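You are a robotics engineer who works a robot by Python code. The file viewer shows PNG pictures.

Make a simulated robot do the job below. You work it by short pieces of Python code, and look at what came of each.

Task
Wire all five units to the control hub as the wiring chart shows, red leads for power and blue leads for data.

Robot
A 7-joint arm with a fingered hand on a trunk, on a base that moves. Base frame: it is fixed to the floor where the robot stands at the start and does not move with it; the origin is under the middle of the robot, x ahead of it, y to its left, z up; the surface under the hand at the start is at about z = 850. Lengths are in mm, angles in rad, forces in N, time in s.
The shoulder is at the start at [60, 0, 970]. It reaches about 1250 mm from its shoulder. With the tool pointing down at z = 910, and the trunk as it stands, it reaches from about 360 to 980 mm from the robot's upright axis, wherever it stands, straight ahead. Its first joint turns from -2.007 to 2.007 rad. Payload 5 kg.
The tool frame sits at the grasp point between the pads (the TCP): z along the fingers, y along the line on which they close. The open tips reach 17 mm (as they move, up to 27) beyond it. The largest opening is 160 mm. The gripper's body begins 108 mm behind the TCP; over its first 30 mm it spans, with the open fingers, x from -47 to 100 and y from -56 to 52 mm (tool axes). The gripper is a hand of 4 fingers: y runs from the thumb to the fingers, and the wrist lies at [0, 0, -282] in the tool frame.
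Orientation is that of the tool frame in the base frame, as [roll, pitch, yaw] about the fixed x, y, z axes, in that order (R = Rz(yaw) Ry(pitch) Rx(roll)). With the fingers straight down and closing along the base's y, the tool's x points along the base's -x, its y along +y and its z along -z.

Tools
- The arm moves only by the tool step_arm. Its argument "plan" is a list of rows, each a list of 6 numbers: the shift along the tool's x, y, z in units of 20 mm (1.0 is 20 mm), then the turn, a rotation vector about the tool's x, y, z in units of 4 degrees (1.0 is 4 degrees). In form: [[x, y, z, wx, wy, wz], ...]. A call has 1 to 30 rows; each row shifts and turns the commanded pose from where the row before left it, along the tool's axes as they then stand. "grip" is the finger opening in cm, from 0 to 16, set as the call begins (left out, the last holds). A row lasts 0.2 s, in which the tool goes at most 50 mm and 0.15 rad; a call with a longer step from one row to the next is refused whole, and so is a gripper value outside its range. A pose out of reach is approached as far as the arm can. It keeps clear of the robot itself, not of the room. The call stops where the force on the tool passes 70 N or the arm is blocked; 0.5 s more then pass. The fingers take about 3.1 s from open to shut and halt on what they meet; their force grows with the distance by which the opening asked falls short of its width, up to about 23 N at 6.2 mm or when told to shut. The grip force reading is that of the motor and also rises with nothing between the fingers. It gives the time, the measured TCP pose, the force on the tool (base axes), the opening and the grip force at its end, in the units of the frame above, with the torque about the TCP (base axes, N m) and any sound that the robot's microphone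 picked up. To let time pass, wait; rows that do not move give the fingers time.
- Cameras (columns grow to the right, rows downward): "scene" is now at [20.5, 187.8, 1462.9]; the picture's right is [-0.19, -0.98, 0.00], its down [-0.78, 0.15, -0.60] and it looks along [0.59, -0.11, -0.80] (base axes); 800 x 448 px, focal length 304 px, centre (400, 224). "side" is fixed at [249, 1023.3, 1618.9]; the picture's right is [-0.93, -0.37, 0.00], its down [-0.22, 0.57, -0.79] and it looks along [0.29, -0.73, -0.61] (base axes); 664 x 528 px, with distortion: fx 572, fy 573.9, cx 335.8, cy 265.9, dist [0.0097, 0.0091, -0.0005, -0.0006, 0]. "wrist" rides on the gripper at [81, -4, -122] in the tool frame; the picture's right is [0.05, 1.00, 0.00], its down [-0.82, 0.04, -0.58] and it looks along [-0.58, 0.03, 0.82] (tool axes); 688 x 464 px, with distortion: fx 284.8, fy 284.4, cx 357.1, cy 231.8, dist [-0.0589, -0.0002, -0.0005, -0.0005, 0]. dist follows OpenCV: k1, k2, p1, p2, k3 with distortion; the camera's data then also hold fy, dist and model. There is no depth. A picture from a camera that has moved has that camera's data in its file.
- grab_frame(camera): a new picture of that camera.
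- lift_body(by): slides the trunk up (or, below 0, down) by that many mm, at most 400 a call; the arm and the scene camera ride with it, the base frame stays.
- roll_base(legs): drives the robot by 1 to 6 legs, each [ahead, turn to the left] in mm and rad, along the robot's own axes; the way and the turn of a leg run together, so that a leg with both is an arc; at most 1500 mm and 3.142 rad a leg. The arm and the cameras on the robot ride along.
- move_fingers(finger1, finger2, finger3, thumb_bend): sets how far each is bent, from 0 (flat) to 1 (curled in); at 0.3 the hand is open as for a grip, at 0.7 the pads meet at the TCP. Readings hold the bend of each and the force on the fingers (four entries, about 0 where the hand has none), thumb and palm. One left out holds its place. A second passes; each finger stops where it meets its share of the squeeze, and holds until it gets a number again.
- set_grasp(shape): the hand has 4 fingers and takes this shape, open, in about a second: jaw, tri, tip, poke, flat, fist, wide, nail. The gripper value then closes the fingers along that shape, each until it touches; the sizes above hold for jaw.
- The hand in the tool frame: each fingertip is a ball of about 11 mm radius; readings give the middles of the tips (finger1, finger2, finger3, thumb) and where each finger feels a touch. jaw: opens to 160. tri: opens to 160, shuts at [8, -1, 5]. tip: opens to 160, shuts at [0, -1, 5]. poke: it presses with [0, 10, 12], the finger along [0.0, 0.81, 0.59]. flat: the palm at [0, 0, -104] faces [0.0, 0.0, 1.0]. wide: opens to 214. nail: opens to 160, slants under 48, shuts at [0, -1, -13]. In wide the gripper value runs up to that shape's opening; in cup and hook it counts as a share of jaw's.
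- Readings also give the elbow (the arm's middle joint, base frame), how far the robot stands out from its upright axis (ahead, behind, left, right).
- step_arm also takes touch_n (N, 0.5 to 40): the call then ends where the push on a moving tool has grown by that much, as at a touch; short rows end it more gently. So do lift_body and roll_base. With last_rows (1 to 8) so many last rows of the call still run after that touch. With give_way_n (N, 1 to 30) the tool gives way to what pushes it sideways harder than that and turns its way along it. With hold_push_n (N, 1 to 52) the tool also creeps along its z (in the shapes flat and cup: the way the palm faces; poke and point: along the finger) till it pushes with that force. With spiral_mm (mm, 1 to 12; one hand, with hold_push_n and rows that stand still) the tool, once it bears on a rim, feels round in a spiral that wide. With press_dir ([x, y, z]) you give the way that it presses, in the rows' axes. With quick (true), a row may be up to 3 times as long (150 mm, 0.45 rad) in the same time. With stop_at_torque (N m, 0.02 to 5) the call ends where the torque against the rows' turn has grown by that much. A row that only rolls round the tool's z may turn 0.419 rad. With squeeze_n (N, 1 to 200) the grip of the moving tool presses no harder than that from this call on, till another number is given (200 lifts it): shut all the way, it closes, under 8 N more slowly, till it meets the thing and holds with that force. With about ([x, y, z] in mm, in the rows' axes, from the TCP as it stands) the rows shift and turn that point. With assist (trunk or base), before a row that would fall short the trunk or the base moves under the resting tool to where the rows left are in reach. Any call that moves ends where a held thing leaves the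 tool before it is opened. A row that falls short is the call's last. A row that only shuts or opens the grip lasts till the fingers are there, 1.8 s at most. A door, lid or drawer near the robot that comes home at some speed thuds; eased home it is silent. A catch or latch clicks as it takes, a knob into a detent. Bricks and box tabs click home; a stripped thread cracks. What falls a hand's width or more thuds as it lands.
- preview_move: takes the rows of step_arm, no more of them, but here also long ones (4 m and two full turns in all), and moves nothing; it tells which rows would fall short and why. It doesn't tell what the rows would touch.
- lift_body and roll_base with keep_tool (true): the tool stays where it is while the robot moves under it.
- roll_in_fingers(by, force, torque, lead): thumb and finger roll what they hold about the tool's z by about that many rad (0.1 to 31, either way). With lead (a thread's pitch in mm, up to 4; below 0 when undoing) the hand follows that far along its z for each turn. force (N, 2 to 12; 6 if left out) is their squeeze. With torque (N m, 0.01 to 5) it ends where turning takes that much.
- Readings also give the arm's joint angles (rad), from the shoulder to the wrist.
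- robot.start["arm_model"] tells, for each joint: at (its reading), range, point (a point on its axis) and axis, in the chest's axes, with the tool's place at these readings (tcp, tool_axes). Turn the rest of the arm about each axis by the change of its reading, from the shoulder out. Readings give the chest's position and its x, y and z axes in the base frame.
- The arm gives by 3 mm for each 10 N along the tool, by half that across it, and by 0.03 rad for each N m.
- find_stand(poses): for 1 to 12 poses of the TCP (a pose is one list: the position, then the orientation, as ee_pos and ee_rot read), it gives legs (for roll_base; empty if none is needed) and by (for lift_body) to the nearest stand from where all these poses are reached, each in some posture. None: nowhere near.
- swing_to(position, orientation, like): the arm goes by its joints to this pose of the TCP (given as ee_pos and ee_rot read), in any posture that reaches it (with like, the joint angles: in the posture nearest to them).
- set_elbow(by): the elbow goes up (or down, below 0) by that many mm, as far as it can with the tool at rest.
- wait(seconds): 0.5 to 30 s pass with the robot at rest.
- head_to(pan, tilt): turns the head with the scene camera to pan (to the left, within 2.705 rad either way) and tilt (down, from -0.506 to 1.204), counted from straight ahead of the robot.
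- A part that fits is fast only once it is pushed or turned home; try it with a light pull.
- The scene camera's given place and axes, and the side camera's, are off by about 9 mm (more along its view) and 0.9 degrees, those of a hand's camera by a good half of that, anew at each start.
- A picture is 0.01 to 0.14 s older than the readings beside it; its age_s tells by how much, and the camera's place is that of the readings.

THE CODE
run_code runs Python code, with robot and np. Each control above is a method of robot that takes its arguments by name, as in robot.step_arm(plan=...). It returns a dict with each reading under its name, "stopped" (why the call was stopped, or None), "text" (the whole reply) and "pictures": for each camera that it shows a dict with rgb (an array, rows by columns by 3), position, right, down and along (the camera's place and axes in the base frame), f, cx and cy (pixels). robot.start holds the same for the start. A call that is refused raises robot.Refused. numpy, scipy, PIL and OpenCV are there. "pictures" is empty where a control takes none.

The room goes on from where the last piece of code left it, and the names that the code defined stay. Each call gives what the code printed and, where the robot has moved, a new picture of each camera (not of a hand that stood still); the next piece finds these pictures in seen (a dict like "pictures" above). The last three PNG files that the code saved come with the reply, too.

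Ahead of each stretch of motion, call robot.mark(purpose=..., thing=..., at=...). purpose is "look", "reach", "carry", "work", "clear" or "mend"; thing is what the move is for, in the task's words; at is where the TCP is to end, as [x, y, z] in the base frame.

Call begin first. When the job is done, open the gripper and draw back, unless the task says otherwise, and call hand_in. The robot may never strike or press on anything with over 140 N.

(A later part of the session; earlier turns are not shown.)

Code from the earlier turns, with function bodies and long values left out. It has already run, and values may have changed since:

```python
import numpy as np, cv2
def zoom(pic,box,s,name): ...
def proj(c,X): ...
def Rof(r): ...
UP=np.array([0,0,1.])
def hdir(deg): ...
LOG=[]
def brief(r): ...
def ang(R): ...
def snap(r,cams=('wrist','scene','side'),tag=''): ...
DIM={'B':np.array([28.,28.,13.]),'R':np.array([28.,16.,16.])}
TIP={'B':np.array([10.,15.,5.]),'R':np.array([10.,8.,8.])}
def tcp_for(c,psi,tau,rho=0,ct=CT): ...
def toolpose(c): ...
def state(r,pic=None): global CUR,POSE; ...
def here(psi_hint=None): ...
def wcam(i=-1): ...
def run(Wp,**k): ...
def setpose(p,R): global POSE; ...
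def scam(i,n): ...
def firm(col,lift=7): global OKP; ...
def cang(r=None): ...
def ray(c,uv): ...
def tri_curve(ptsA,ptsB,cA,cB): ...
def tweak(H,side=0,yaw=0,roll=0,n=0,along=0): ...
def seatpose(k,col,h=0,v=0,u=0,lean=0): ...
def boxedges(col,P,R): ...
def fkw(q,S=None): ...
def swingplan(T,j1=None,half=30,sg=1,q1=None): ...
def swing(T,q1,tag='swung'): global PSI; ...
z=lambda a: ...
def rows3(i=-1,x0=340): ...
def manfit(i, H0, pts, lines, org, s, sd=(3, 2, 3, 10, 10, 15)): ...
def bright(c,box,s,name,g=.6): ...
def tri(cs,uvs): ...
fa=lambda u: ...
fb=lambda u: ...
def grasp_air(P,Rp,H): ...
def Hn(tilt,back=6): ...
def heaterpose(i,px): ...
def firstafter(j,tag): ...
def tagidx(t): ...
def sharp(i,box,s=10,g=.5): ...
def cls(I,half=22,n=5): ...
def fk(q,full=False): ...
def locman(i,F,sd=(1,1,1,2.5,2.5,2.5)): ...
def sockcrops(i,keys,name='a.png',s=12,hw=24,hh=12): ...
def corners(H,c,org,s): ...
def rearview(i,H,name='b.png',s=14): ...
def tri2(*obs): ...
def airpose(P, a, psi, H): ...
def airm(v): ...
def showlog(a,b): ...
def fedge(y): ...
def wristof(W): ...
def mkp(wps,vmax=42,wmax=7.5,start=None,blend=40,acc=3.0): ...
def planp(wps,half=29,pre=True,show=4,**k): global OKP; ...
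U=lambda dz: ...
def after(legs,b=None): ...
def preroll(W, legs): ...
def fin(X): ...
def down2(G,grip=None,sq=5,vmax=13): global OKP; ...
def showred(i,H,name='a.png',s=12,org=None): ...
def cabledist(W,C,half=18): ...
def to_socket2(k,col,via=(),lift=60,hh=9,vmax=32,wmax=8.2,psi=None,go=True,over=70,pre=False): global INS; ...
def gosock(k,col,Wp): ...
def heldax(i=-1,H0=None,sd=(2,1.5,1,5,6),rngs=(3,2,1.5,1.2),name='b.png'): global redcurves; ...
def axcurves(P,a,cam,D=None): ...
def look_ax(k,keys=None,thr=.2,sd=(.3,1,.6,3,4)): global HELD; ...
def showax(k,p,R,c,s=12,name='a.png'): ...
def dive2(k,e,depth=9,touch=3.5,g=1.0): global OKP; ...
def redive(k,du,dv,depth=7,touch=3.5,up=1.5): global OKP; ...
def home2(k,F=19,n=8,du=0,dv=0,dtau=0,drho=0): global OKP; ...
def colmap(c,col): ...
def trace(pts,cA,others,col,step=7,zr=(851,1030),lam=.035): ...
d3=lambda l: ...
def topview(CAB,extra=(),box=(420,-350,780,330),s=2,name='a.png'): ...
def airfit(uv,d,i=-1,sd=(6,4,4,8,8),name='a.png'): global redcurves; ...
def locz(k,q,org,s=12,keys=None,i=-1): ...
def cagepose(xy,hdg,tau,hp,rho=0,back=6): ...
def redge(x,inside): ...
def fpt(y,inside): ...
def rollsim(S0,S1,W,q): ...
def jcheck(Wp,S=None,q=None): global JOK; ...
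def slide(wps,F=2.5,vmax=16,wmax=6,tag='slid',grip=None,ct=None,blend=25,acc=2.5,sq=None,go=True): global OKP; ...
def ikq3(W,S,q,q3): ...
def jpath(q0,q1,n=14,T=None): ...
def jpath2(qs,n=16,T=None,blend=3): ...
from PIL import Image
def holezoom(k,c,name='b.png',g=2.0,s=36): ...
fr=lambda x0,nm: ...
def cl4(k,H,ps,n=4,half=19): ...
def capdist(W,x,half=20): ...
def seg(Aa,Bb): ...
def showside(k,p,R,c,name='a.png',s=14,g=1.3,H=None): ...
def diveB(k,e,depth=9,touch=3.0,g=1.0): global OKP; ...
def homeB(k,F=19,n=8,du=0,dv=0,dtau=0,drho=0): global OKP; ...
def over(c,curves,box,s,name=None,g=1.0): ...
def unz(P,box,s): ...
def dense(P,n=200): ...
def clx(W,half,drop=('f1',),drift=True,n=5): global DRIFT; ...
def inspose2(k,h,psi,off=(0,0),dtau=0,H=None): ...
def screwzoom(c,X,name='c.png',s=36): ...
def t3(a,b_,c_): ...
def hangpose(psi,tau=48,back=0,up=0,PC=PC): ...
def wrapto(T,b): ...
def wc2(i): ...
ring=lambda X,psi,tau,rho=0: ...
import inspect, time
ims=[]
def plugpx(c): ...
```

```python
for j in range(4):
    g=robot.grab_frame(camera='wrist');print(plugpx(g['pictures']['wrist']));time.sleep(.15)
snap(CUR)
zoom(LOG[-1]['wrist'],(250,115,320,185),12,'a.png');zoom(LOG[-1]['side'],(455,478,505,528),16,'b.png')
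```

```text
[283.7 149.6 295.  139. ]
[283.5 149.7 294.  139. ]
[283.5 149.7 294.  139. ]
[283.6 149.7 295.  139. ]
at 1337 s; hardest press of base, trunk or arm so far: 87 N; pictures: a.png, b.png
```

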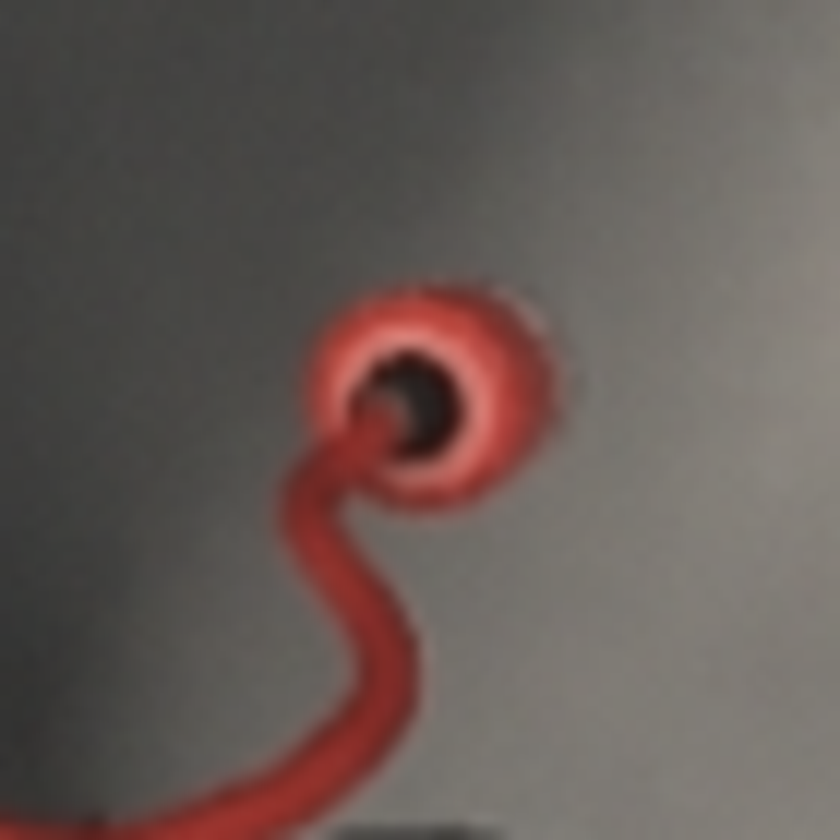

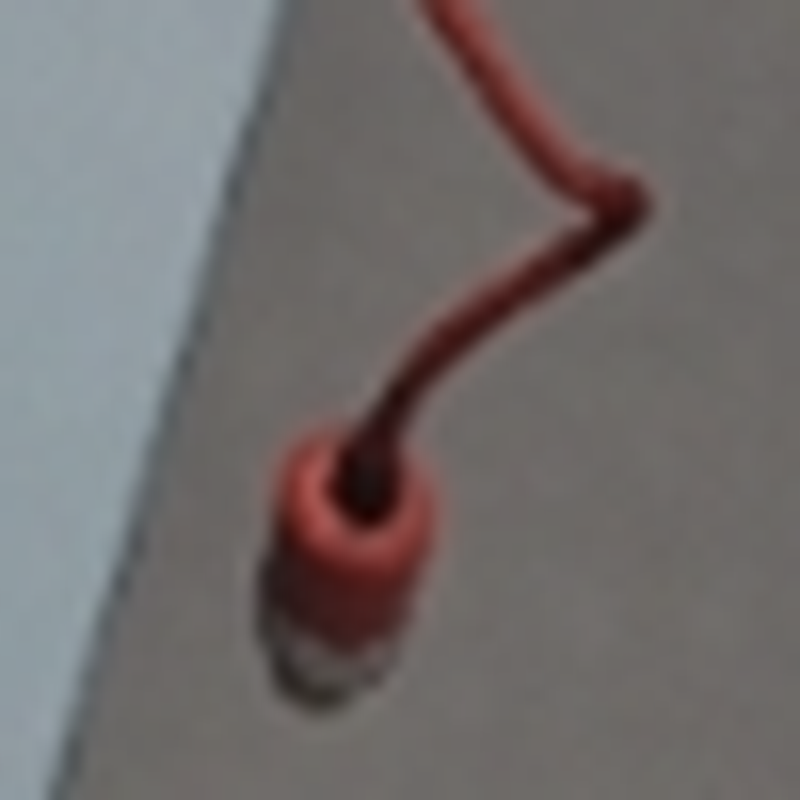

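```python
A=wcam(-1);S=scam(-1,'side')
uv=unz((408,405),(250,115),12)
X,e=tri2((A,uv),(S,unz((364,492),(455,478),16)));print(X,e,fin(X),np.linalg.norm(X-A['position']))
PCn,an=airfit(uv,np.linalg.norm(X-A['position']),sd=(4,3,3,8,8))
print('side lean',proj(S,X),proj(S,X+28*an),unz((322,672),(455,478),16),proj(S,X-28*UP))
# the hanging cable, for clearance
pw=[(283,149),(275,157),(282,171),(273,183),(256,188),(220,177),(187,163),(160,175),(100,180),(0,165)]
ps=unz([(385,700),(420,650),(520,570),(470,540),(420,460),(395,380),(430,290),(458,200),(430,110),(380,55),(260,0)],(430,420),8)
CH=tri_curve(pw,ps,A,S)
```

```text
[214.1  435.86 661.64] [1.0, 1.0] -17.054965612114557 277.61098950674983
red fit [-0.77  1.01 -0.61  5.22  1.43] n 72 err 0.16
origin [266 130]
centre [215.6 436.7 648.5] axis [ 0.07  0.07 -1.  ] rel. pinch [  65.1   24.6 -136.1]
side lean [476.75 507.93] [473.21 516.76] [474.62 519.5 ] [474.41 516.18]
(283, 149) None 1000000000.0
(275, 157) None 1000000000.0
(282, 171) None 1000000000.0
(273, 183) None 1000000000.0
(256, 188) None 1000000000.0
(220, 177) None 1000000000.0
(187, 163) None 1000000000.0
(160, 175) None 1000000000.0
(100, 180) [229. 435. 850.] 0.3
(0, 165) [240. 433. 869.] 0.3
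at 1337 s; hardest press of base, trunk or arm so far: 87 N; pictures: a.png
```

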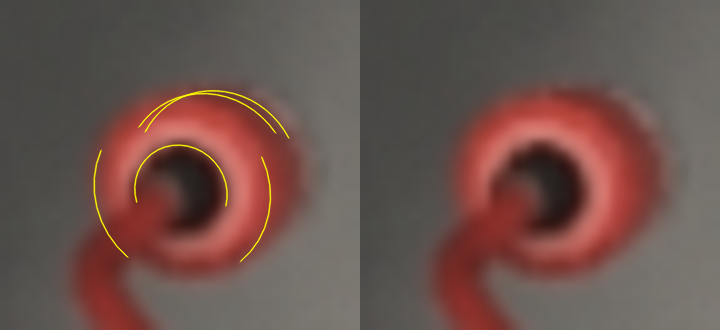

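```python
def tri_c2(ptsA,ptsB,cA,cB,zr=(600,1080)):
    B=np.array(ptsB,float);s=np.r_[0,np.cumsum(np.linalg.norm(np.diff(B,axis=0),axis=1))];Bd=np.array([np.interp(np.linspace(0,s[-1],200),s,B[:,k]) for k in(0,1)]).T;RB_=[ray(cB,q) for q in Bd];out=[]
    for q in ptsA:
        o,v=ray(cA,q);best=(1e9,None)
        for o2,v2 in RB_:
            t=np.linalg.lstsq(np.c_[v,-v2],o2-o,rcond=None)[0];e=np.linalg.norm(o+t[0]*v-o2-t[1]*v2)
            if e<best[0] and zr[0]<(o+t[0]*v)[2]<zr[1]: best=(e,o+t[0]*v)
        print(q,None if best[1] is None else np.round(best[1]),'%.1f'%best[0]);out.append(best[1])
    return out
CH=np.array(tri_c2(pw,ps,A,S))
b=here()
H0=wrapto(hangpose(168,back=25,PC=PCn),b);print(np.round(H0,1))
Wp=planp([np.r_[128,445,735,H0[3]-18,34,1],H0+np.r_[45*hdir(168),0,0,0]+U(10),H0],half=20,vmax=30,wmax=6,blend=40);jcheck(Wp)
for w in Wp[::2].tolist()+[wrapto(hangpose(168,PC=PCn),b)]: print(np.round(w),cabledist(np.array(w),CH,20))
```

```text
(283, 149) [206. 424. 719.] 0.2
(275, 157) [207. 430. 728.] 0.3
(282, 171) [198. 435. 730.] 0.0
(273, 183) [198. 443. 741.] 0.0
(256, 188) [207. 457. 730.] 0.1
(220, 177) [220. 446. 772.] 0.1
(187, 163) [227. 436. 803.] 0.1
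(160, 175) [226. 437. 823.] 0.2
(100, 180) [229. 435. 850.] 0.3
(0, 165) [240. 433. 869.] 0.3
[ 186.7  442.4  658.  -192.    48.     2. ]
clear: table/thumb 27.2@0, table/cam 62.0@14, table/body 66.3@1, table/nail 74.2@0
14 rows; every row is in reach
q1 1.09..1.13 q2 0.57..1.02 q3 0.31..0.55 q4max 2.23 q5 1.08..2.43 |q6|min 0.67 q7 0.75..1.31 err 0.000 chest -0.24 end [ 1.12  1.02  0.49  2.19  1.08 -1.2   1.28] 
[ 148.  417.  790. -239.   14.   -0.] {'thumb': (24, [192.0, 459.0, 841.0], [227.0, 436.0, 836.0])}
[ 145.  421.  783. -235.   17.   -1.] {}
[ 139.  430.  765. -226.   23.   -1.] {}
[ 132.  439.  748. -216.   30.   -0.] {}
[ 130.  446.  725. -207.   36.    1.] {}
[ 137.  449.  693. -199.   43.    1.] {}
[ 163.  447.  663. -192.   48.    2.] {}
[ 187.  442.  658. -192.   48.    2.] {}
[ 211.  437.  658. -192.   48.    2.] {}
at 1337 s; hardest press of base, trunk or arm so far: 87 N; pictures: scene, wrist, side
```

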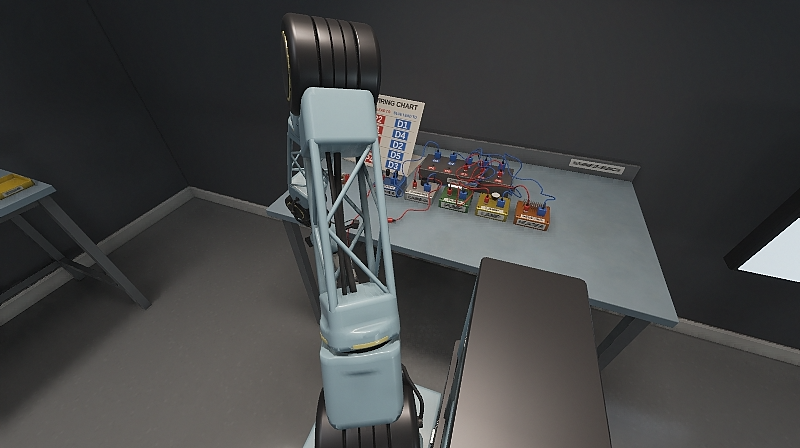

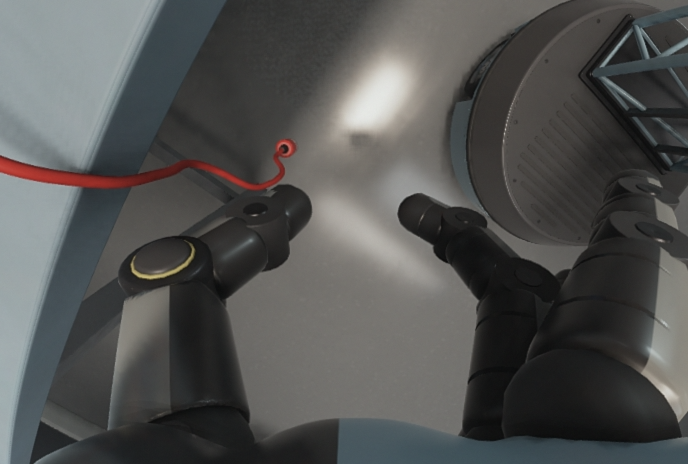

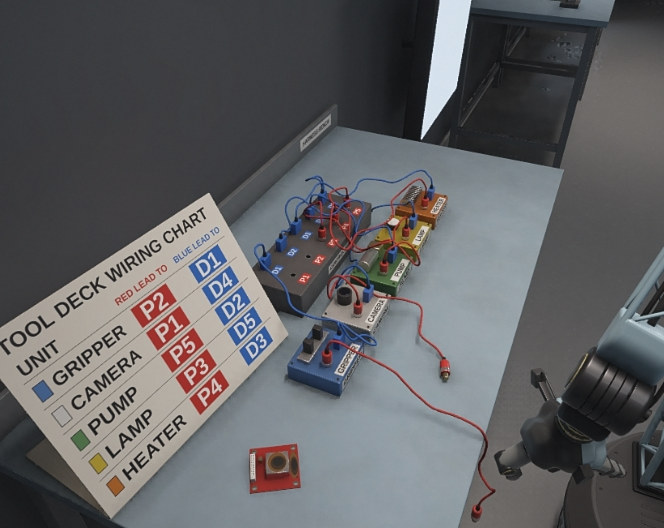

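```python
robot.mark(purpose='reach',thing="gripper's red lead, hub plug",at=H0[:3].round().tolist())
r=run(Wp,grip=3.4)
zoom(LOG[-1]['wrist'],(290,100,420,240),7,'a.png')
```

```text
t 1340.7 stop None pos [184.  442.7 656.9] psi/tau/roll [168.2  47.6   2.2] F [-0.3 -0.2  0.4] open 34.3 gf 0.0
  bend [0.01, 0.62, 0.01, 0.62] ff [0.1, 0.0, 0.0, 0.0, 0.1, 0.1] tips [0.4, 26.6, 5.9] [-0.4, -30.5, 4.1] q [ 1.1   1.01  0.47  2.19  1.08 -1.17  1.29]
  miss [-2.28  1.11 -0.53  0.37 -0.48  0.1 ] []
at 1341 s; hardest press of base, trunk or arm so far: 87 N; pictures: scene, wrist, side, a.png
```

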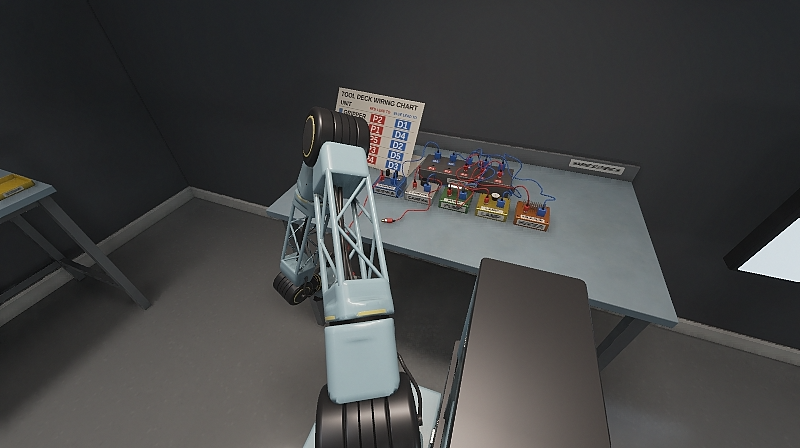

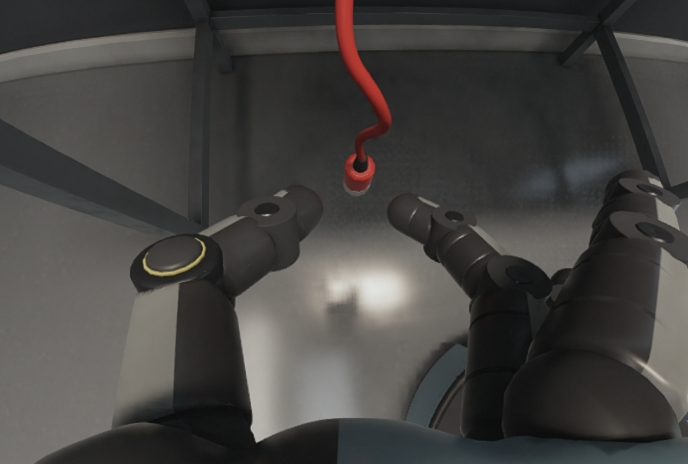

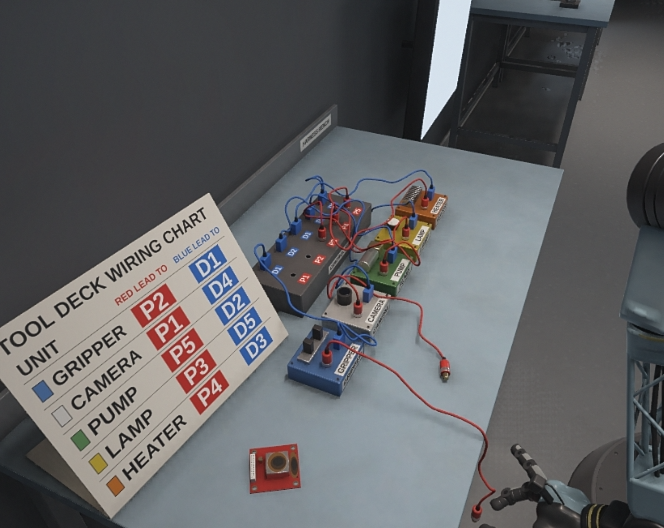

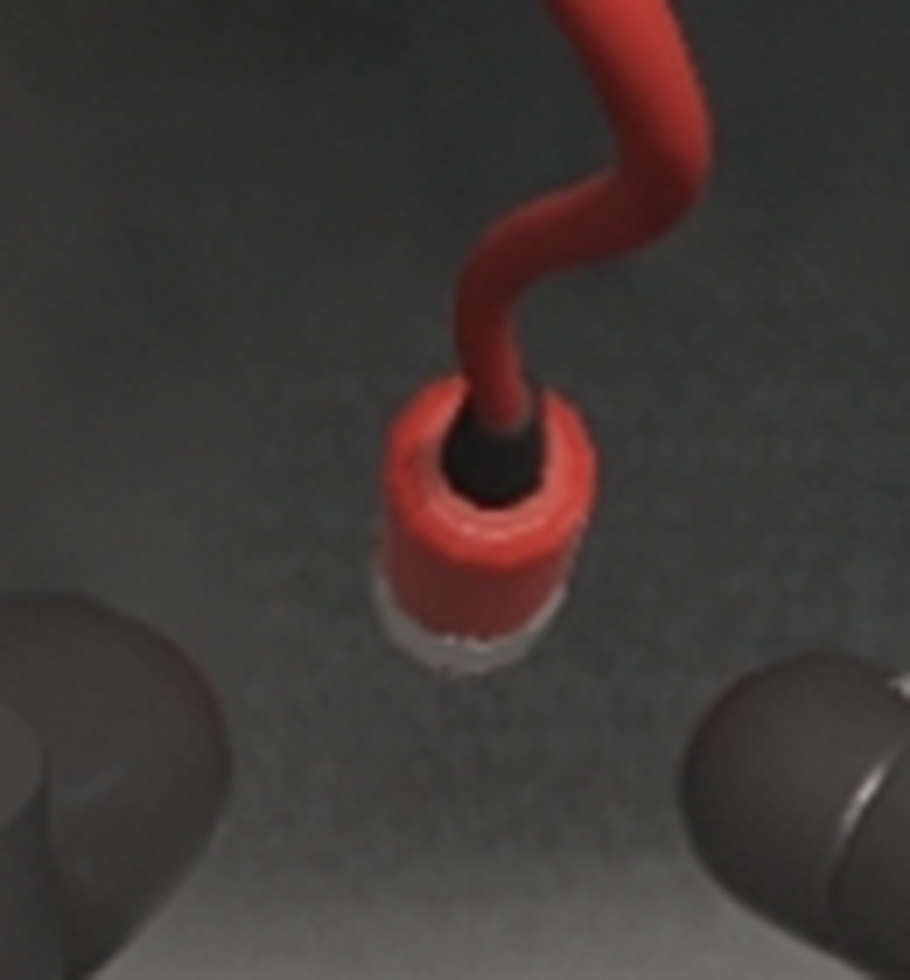

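```python
POSE0=POSE
for i,uv in [(298,(357,208)),(299,(354,208)),(402,(357,203)),(403,(357,203))]:
    setpose(*toolpose(LOG[i]['wrist']));P,a=airfit(uv,146,i=i,name='b.png');p,R=POSE
    Pt=R.T@(P-p);at=R.T@a;m=(np.array(LOG[i]['r']['fingertips'][1])+LOG[i]['r']['fingertips'][3])/2;d_=m-Pt;n=np.cross(at,[0,1,0]);print(i,'tool',Pt.round(1),at.round(2),'tips mid along %.1f normal %.1f'%(d_@at,d_@n),n.round(2))
setpose(*POSE0)
uv=unz((492,462),(290,100),7)
print(tri2((wcam(-1),uv),(wcam(-2),unz((408,405),(250,115),12))))
P,a=airfit(uv,155)
```

```text
red fit [ 0.26  0.48  0.92  2.72 -0.88] n 76 err 0.20
origin [333 187]
centre [210.7 299.9 701.6] axis [ 0.02  0.05 -1.  ] rel. pinch [-0.1 -0.3 -7.7]
298 tool [-5.7 -0.3 11.1] [-0.73 -0.05  0.68] tips mid along -8.2 normal 0.3 [-0.68  0.   -0.73]
red fit [ 0.7   0.59  0.42  2.33 -0.59] n 65 err 0.12
origin [330 188]
centre [210.1 300.5 706.2] axis [ 0.01  0.04 -1.  ] rel. pinch [-0.7  1.4 -8.2]
299 tool [-6.5 -2.  11. ] [-0.73 -0.04  0.68] tips mid along -8.8 normal -0.2 [-0.68  0.   -0.73]
red fit [-4.31 -0.44 -0.46 -3.88 -0.99] n 62 err 0.10
origin [332 181]
centre [201.3 281.7 753.2] axis [-0.01 -0.07 -1.  ] rel. pinch [ 0.6 -1.1 -2.3]
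402 tool [-1.1  0.2  8.3] [-0.73  0.03  0.68] tips mid along -3.5 normal 1.5 [-0.68  0.   -0.73]
red fit [-2.14 -0.33 -0.03 -1.31 -0.82] n 62 err 0.15
origin [333 182]
centre [202.6 281.9 752.8] axis [ 0.01 -0.03 -1.  ] rel. pinch [ 1.1 -1.1 -4.5]
403 tool [-2.5  0.  10. ] [-0.73 -0.01  0.68] tips mid along -6.1 normal 2.1 [-0.68  0.   -0.73]
(array([215.44, 436.82, 651.95]), [1.3, 1.3])
red fit [-2.12  0.23 -0.8   0.76  0.08] n 79 err 0.25
origin [335 146]
centre [210.1 437.7 647.7] axis [ 0.    0.01 -1.  ] rel. pinch [21.6 -4.1 -5.8]
at 1341 s; hardest press of base, trunk or arm so far: 87 N; pictures: b.png, a.png
```

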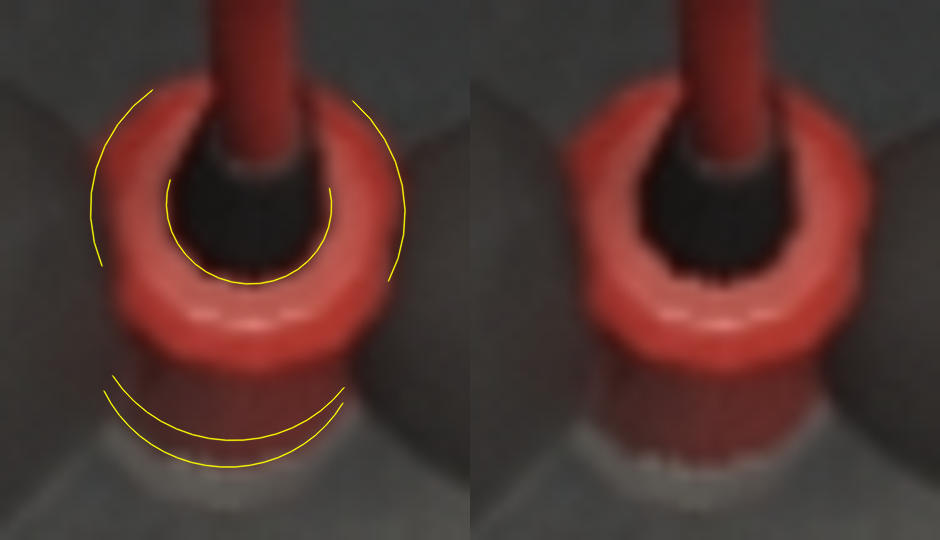

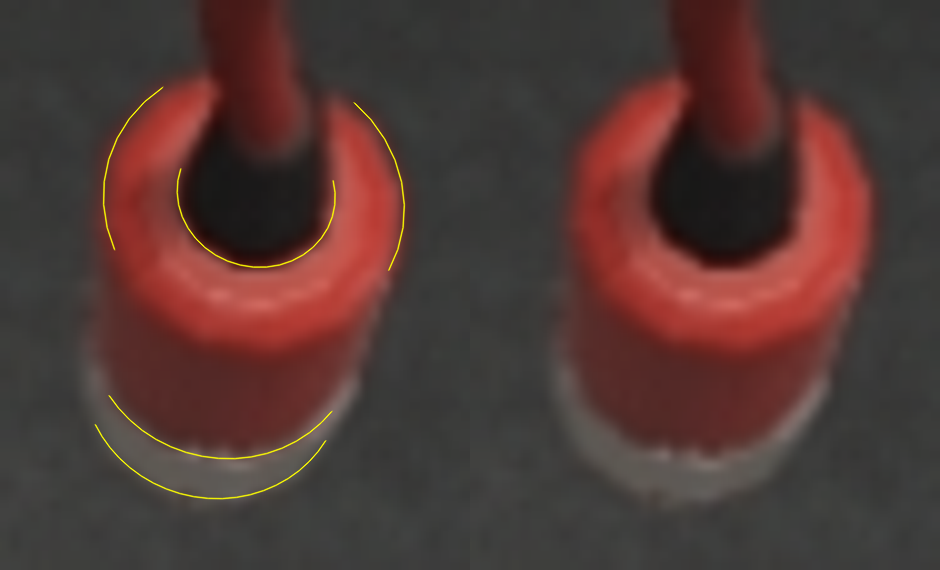

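```python
S=scam(-1,'side');p,R=POSE
tips=np.array([p+R@np.array(CUR['fingertips'][k]) for k in range(4)])
X,e=tri2((wcam(-1),uv),(S,unz((364,492),(455,478),16)));print(X,e)
im=over(S,[tips,P-14*a],(460,465,530,528),14)
for t,rad in zip(tips[[1,3]],(11,12.5)):
    q=(proj(S,t)-[460,465]+.5)*14;dd=(t-S['position'])@S['along'];cv2.circle(im,(int(q[0]),int(q[1])),int(rad*572/dd*14),(0,255,0),1,cv2.LINE_AA)
Image.fromarray(np.clip(im*1.3,0,255).astype(np.uint8)).save('a.png')
```

```text
[212.16 436.16 659.38] [1.5, 1.5]
at 1341 s; hardest press of base, trunk or arm so far: 87 N; pictures: a.png
```

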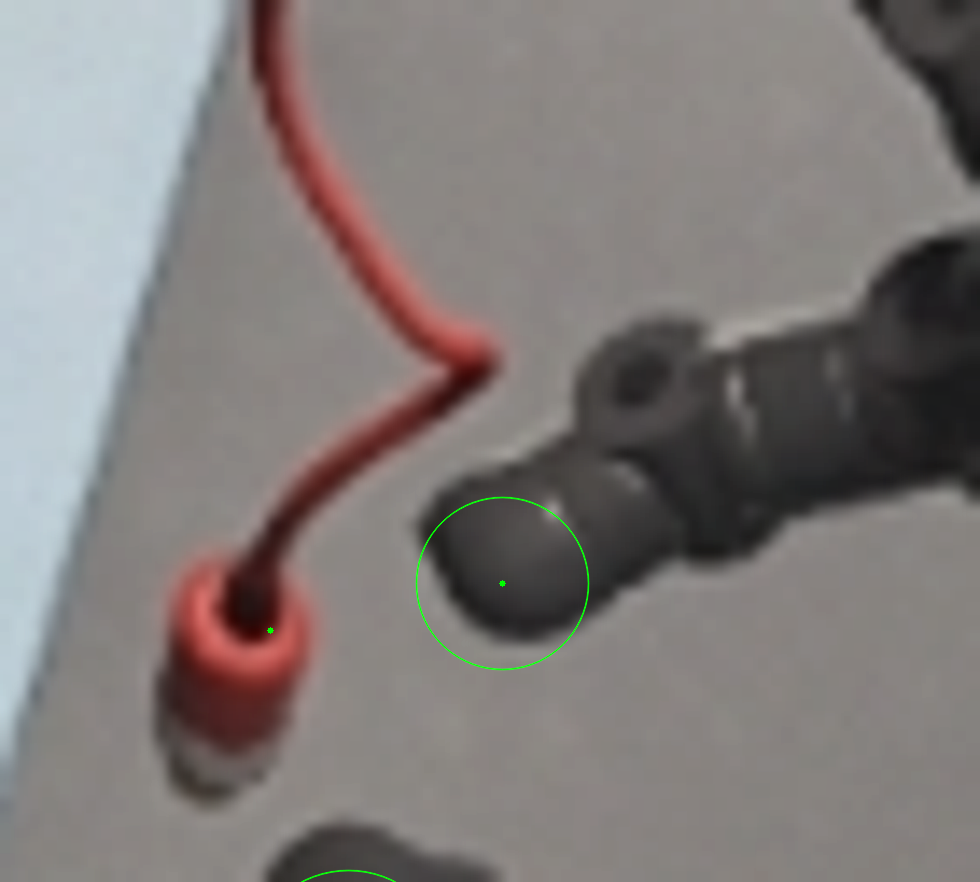

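```python
b=here();Pq=np.array([211.2,437.5,644.8])
PT=np.array([-5.4,-1.0,9.9])
T=wrapto(tcp_for(Pq,168,48,2,PT),b);print(np.round(T-b,1))
s=np.array([0,.15,.45,.75,.93,1,1]);OKP=True
robot.mark(purpose='reach',thing="gripper's red lead, hub plug",at=T[:3].round().tolist())
r=run(b+np.outer(s,T-b),grip=2.4)
def airrel(uv,d=146,i=-1,name='b.png'):
    P,a=airfit(uv,d,i=i,name=name);p,R=POSE
    Pt=R.T@(P-p);at=R.T@a;m=(np.array(LOG[i]['r']['fingertips'][1])+LOG[i]['r']['fingertips'][3])/2;d_=m-Pt;n=np.cross(at,[0,1,0]);print(i,'tool',Pt.round(1),at.round(2),'tips mid along %.1f normal %.1f side %.1f'%(d_@at,d_@n,d_[1]));return Pt,at
ims=[np.array(Image.fromarray(LOG[i]['wrist']['rgb']).crop((315,165,405,265)).resize((90*6,100*6),Image.BICUBIC)) for i in (298,-1)]
Image.fromarray(np.clip(np.hstack(ims)*1.4,0,255).astype(np.uint8)).save('a.png')
Pt,at=airrel((357,208))
```

```text
[23.  -5.8 -2.  -0.4  0.5 -0.1]
t 1342.3 stop None pos [206.4 435.4 654.5] psi/tau/roll [167.9  48.2   2.2] F [0.  0.  0.3] open 23.7 gf 0.1
  bend [0.01, 0.64, 0.02, 0.64] ff [0.0, 0.1, 0.0, 0.0, 0.0, 0.0] tips [-0.4, 22.9, 7.8] [-0.2, -23.7, 4.6] q [ 1.11  1.02  0.44  2.16  1.06 -1.15  1.27]
  miss [ 0.96 -1.33 -1.43  0.01  0.21  0.09] []
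red fit [-6.77  1.06 -0.34 -0.35 -8.19] n 63 err 0.53
origin [331 187]
centre [211.6 436.6 649.4] axis [ 0.14 -0.04 -0.99] rel. pinch [-1.3  0.7 -0.6]
-1 tool [-1.4 -1.1  5.4] [-0.64 -0.03  0.77] tips mid along -0.1 normal -1.4 side 0.7
at 1342 s; hardest press of base, trunk or arm so far: 87 N; pictures: scene, wrist, side, a.png, b.png
```

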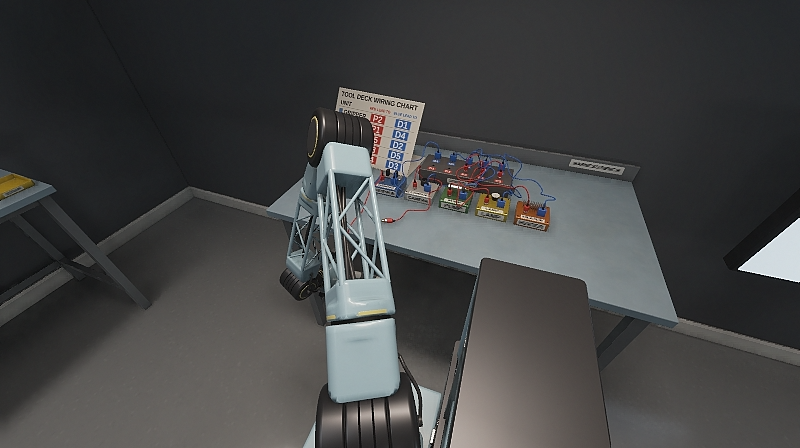

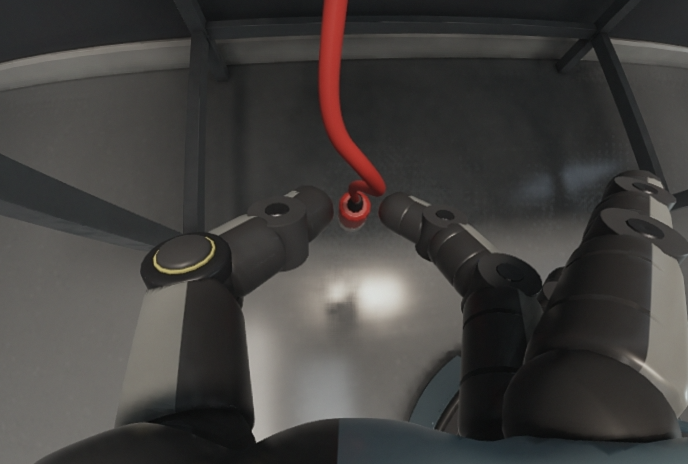

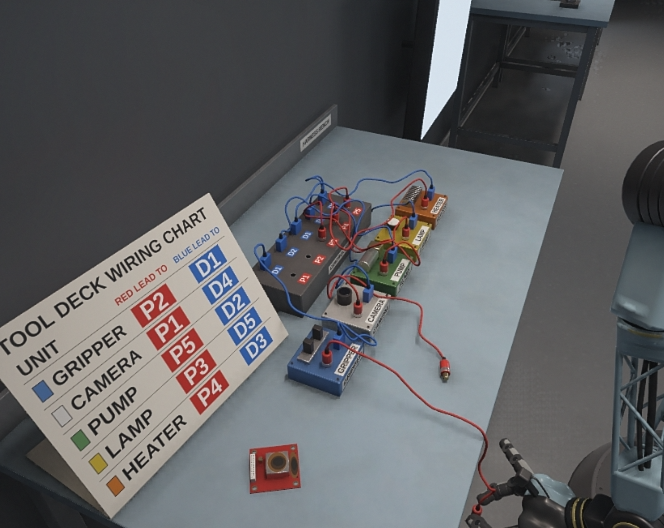

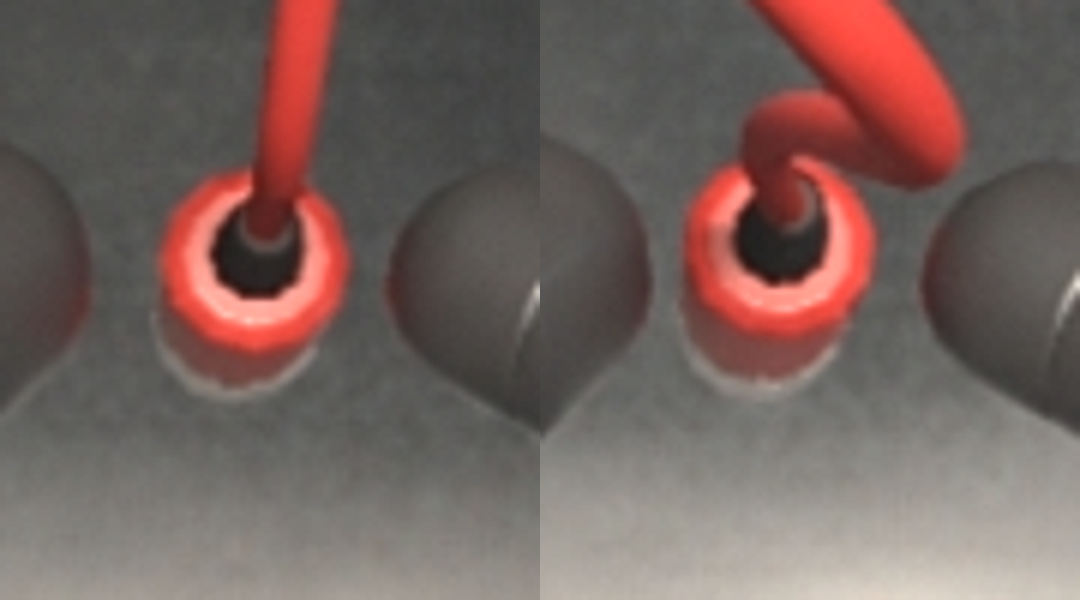

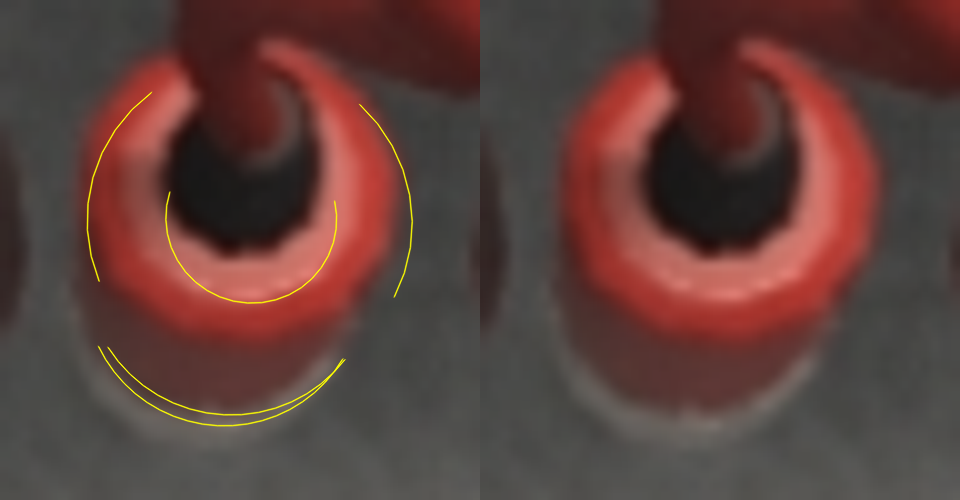

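```python
Pt,at=airrel(unz((240,243),(315,165),6),144)
setpose(*toolpose(LOG[298]['wrist']));airrel(unz((255,260),(315,165),6),146,i=298,name='a.png');setpose(*toolpose(LOG[-1]['wrist']))
```

```text
red fit [ 0.69  0.05  1.53  0.59 -3.78] n 65 err 0.15
origin [330 184]
centre [214.3 436.5 644.2] axis [ 0.07 -0.   -1.  ] rel. pinch [ 1.4  0.8 -5.8]
-1 tool [-3.5 -1.8 10.8] [-0.7  -0.05  0.71] tips mid along -5.6 normal 0.9 side 1.4
red fit [ 0.29  0.48  0.84  2.72 -0.88] n 76 err 0.20
origin [333 187]
centre [210.7 299.9 701.6] axis [ 0.02  0.05 -1.  ] rel. pinch [-0.1 -0.3 -7.7]
298 tool [-5.7 -0.3 11.1] [-0.73 -0.05  0.68] tips mid along -8.2 normal 0.3 side -1.0
at 1342 s; hardest press of base, trunk or arm so far: 87 N; pictures: b.png, a.png
```

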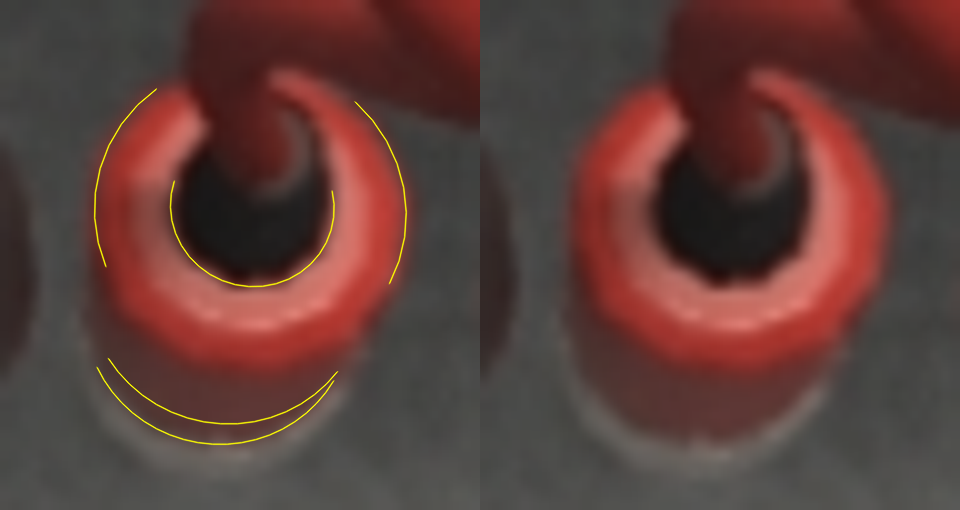

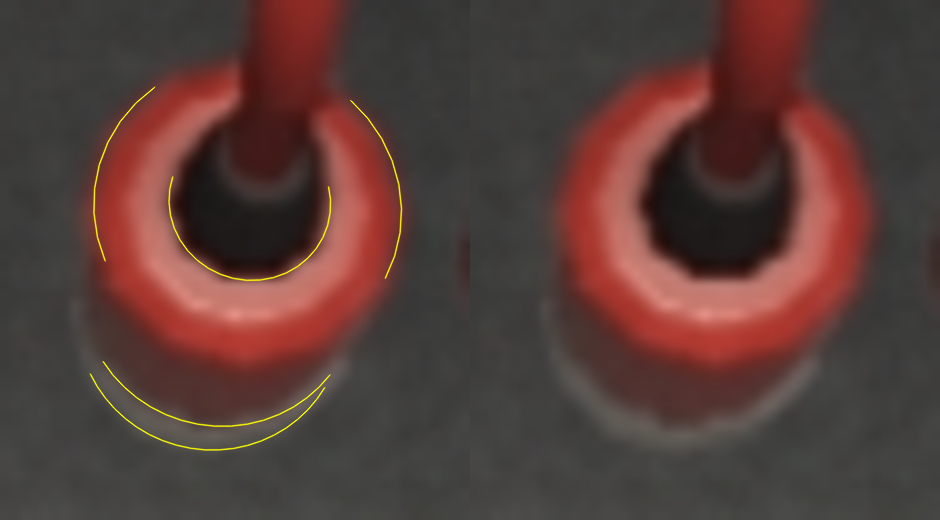

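```python
b=here();dv=-1.7*hdir(168)+0.8*hdir(78)+1.0*UP
T=b+np.r_[dv,0,0,0];OKP=True
robot.mark(purpose='reach',thing="gripper's red lead, hub plug",at=T[:3].round().tolist())
p0=np.array(CUR['ee_pos'])
r=run(np.array([b,T,T,T]),pics=False,quiet=True);print(np.array(r['ee_pos'])-p0,dv)
snap(r,cams=('wrist',))
ims=[np.array(Image.fromarray(LOG[i]['wrist']['rgb']).crop((315,165,405,265)).resize((90*6,100*6),Image.BICUBIC)) for i in (298,-1)]
Image.fromarray(np.clip(np.hstack(ims)*1.4,0,255).astype(np.uint8)).save('a.png')
Pt,at=airrel((356,208),145);n=np.array([-.68,0,-.73]);print('n',Pt@n)
if -4.9<Pt@n<-2.8:
    r=state(robot.step_arm(plan=[[0]*6]*2,grip=0,squeeze_n=5));brief(r);cang(r);snap(r,cams=('wrist',))
    ims=[np.array(Image.fromarray(LOG[i]['wrist']['rgb']).crop((315,165,405,265)).resize((90*6,100*6),Image.BICUBIC)) for i in (299,-1)]
    Image.fromarray(np.clip(np.hstack(ims)*1.4,0,255).astype(np.uint8)).save('c.png')
```

```text
[1.3 0.9 1.7] [1.83 0.43 1.  ]
red fit [ 0.7   0.54  1.27  0.26 -3.51] n 65 err 0.16
origin [331 187]
centre [213.3 436.1 645.3] axis [ 0.06 -0.01 -1.  ] rel. pinch [-0.   0.6 -7.2]
-1 tool [-5.4 -1.4 10.7] [-0.7  -0.04  0.71] tips mid along -6.8 normal -0.5 side 1.0
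n -4.123880042769584
t 1344.6 stop None pos [207.7 436.3 656.2] psi/tau/roll [168.1  48.2   2. ] F [-0.04  0.02 -0.14] open 13.4 gf 5.2
  bend [0.14, 0.67, 0.16, 0.66] ff [0.0, 4.2, 0.0, 0.0, 4.2, 0.0] tips [-0.2, 15.8, 6.1] [-0.3, -20.0, 4.4] q [ 1.12  1.02  0.44  2.16  1.06 -1.15  1.27]
contact [([1.3, -7.8, 0.6], 10.4), ([0.0, 10.8, -1.2], 6.3)] ff [0.0, 4.2, 0.0, 0.0, 4.2, 0.0] F [-0.6, 0.5, 0.1] z 656.2 gap 35.8
at 1345 s; hardest press of base, trunk or arm so far: 87 N; pictures: scene, wrist, side, a.png, b.png, c.png
```

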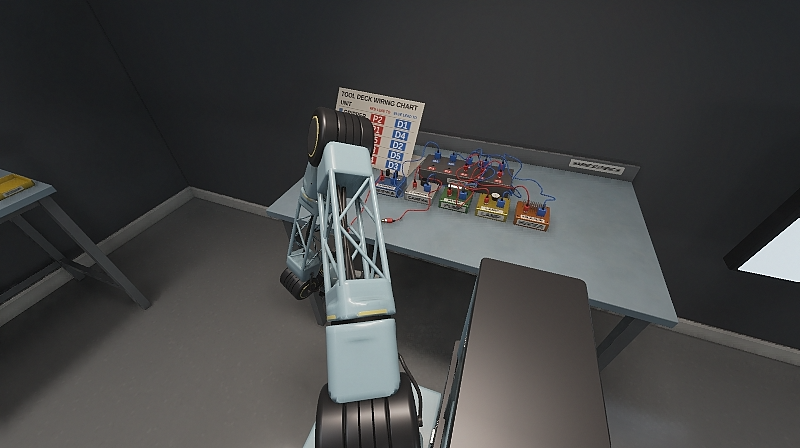

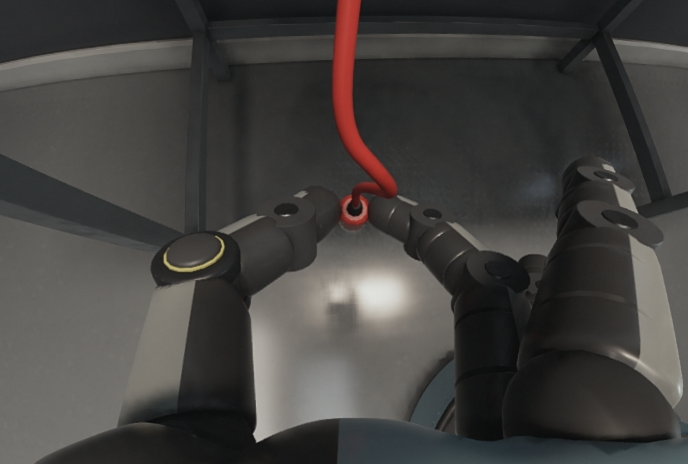

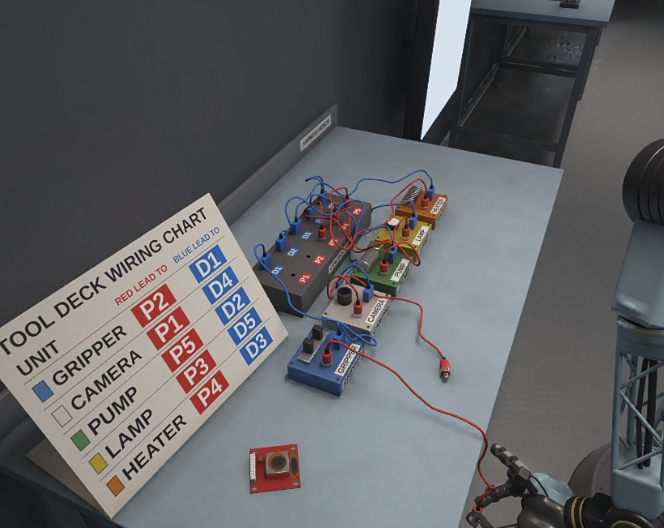

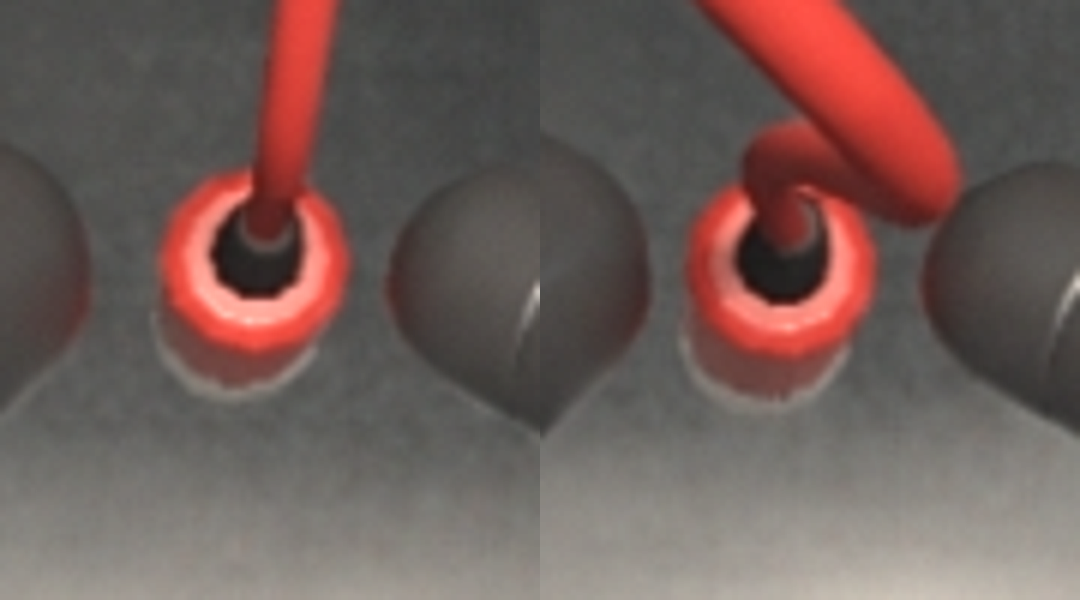

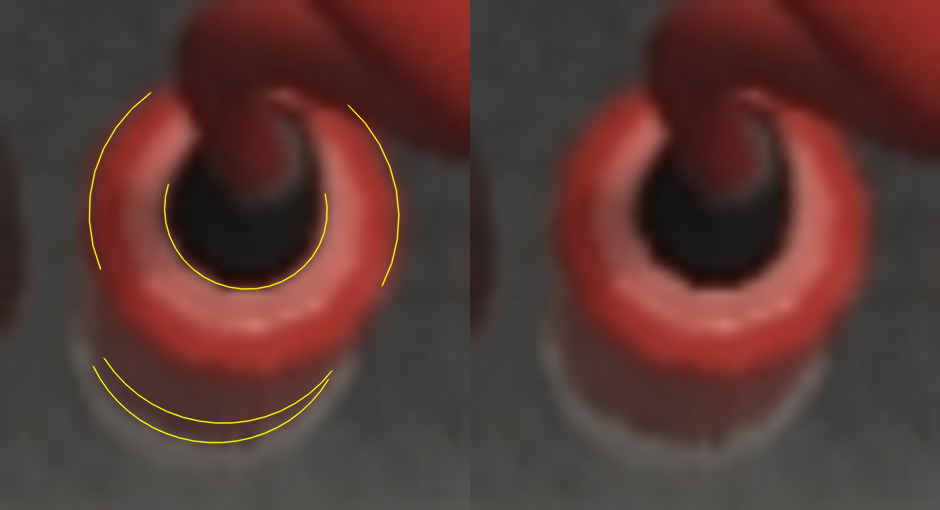

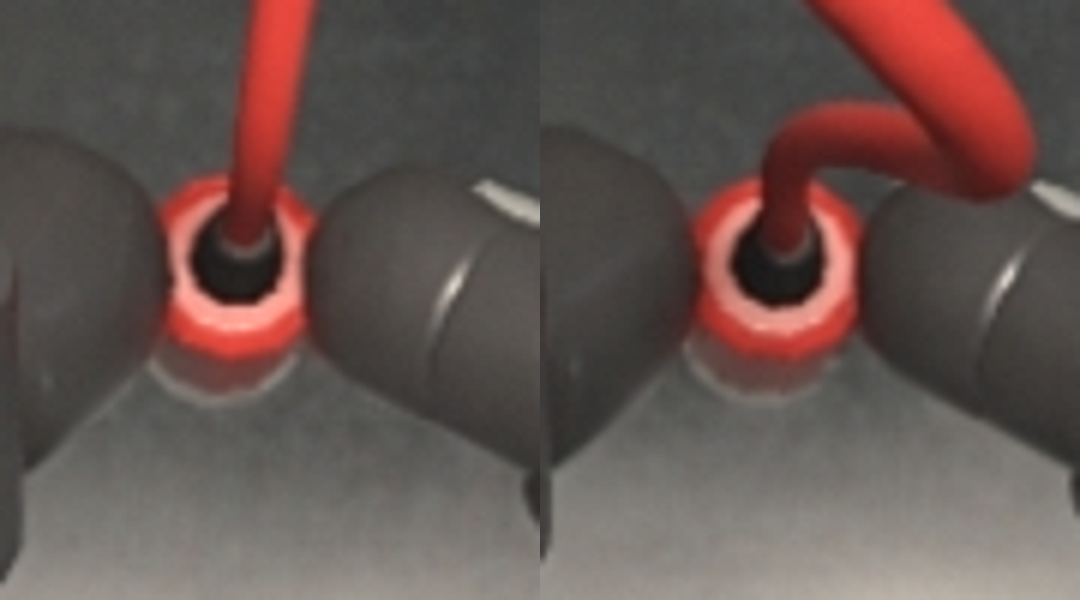

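```python
r=firm('R',lift=7);cang(r)
ims=[np.array(Image.fromarray(LOG[i]['wrist']['rgb']).crop((315,165,405,265)).resize((90*6,100*6),Image.BICUBIC)) for i in (299,-1)]
Image.fromarray(np.clip(np.hstack(ims)*1.4,0,255).astype(np.uint8)).save('a.png')
Pt,at=airrel((355,208),146)
```

```text
t 1347.2 stop None pos [210.2 435.8 662.3] psi/tau/roll [168.   48.1   2.1] F [ 0.11 -0.07 -0.03] open 128.2 gf 21.0
  bend [0.03, 0.68, 0.05, 0.66] ff [0.0, 21.2, 0.1, 0.0, 21.1, 0.0] tips [0.3, 15.0, 6.0] [0.2, -17.7, 3.8] q [ 1.12  1.    0.44  2.17  1.07 -1.14  1.26]
[None, [0.1, 7.8, 6.4], None, [-0.2, -8.7, 3.9]]
contact [([-0.2, -7.2, 0.4], 3.6), ([-0.4, 9.0, 0.1], 2.6)] ff [0.0, 21.2, 0.1, 0.0, 21.1, 0.0] F [-0.5, 0.6, 0.1] z 662.3 gap 32.7
red fit [ 0.92  0.37  1.14  1.35 -5.05] n 52 err 0.16
origin [331 188]
centre [214.7 437.6 649.4] axis [ 0.09  0.01 -1.  ] rel. pinch [ 0.1  0.8 -8.4]
-1 tool [-6.2 -1.7 11.6] [-0.68 -0.06  0.73] tips mid along -9.3 normal -0.1 side 0.4
at 1347 s; hardest press of base, trunk or arm so far: 87 N; pictures: scene, wrist, side, a.png, b.png
```

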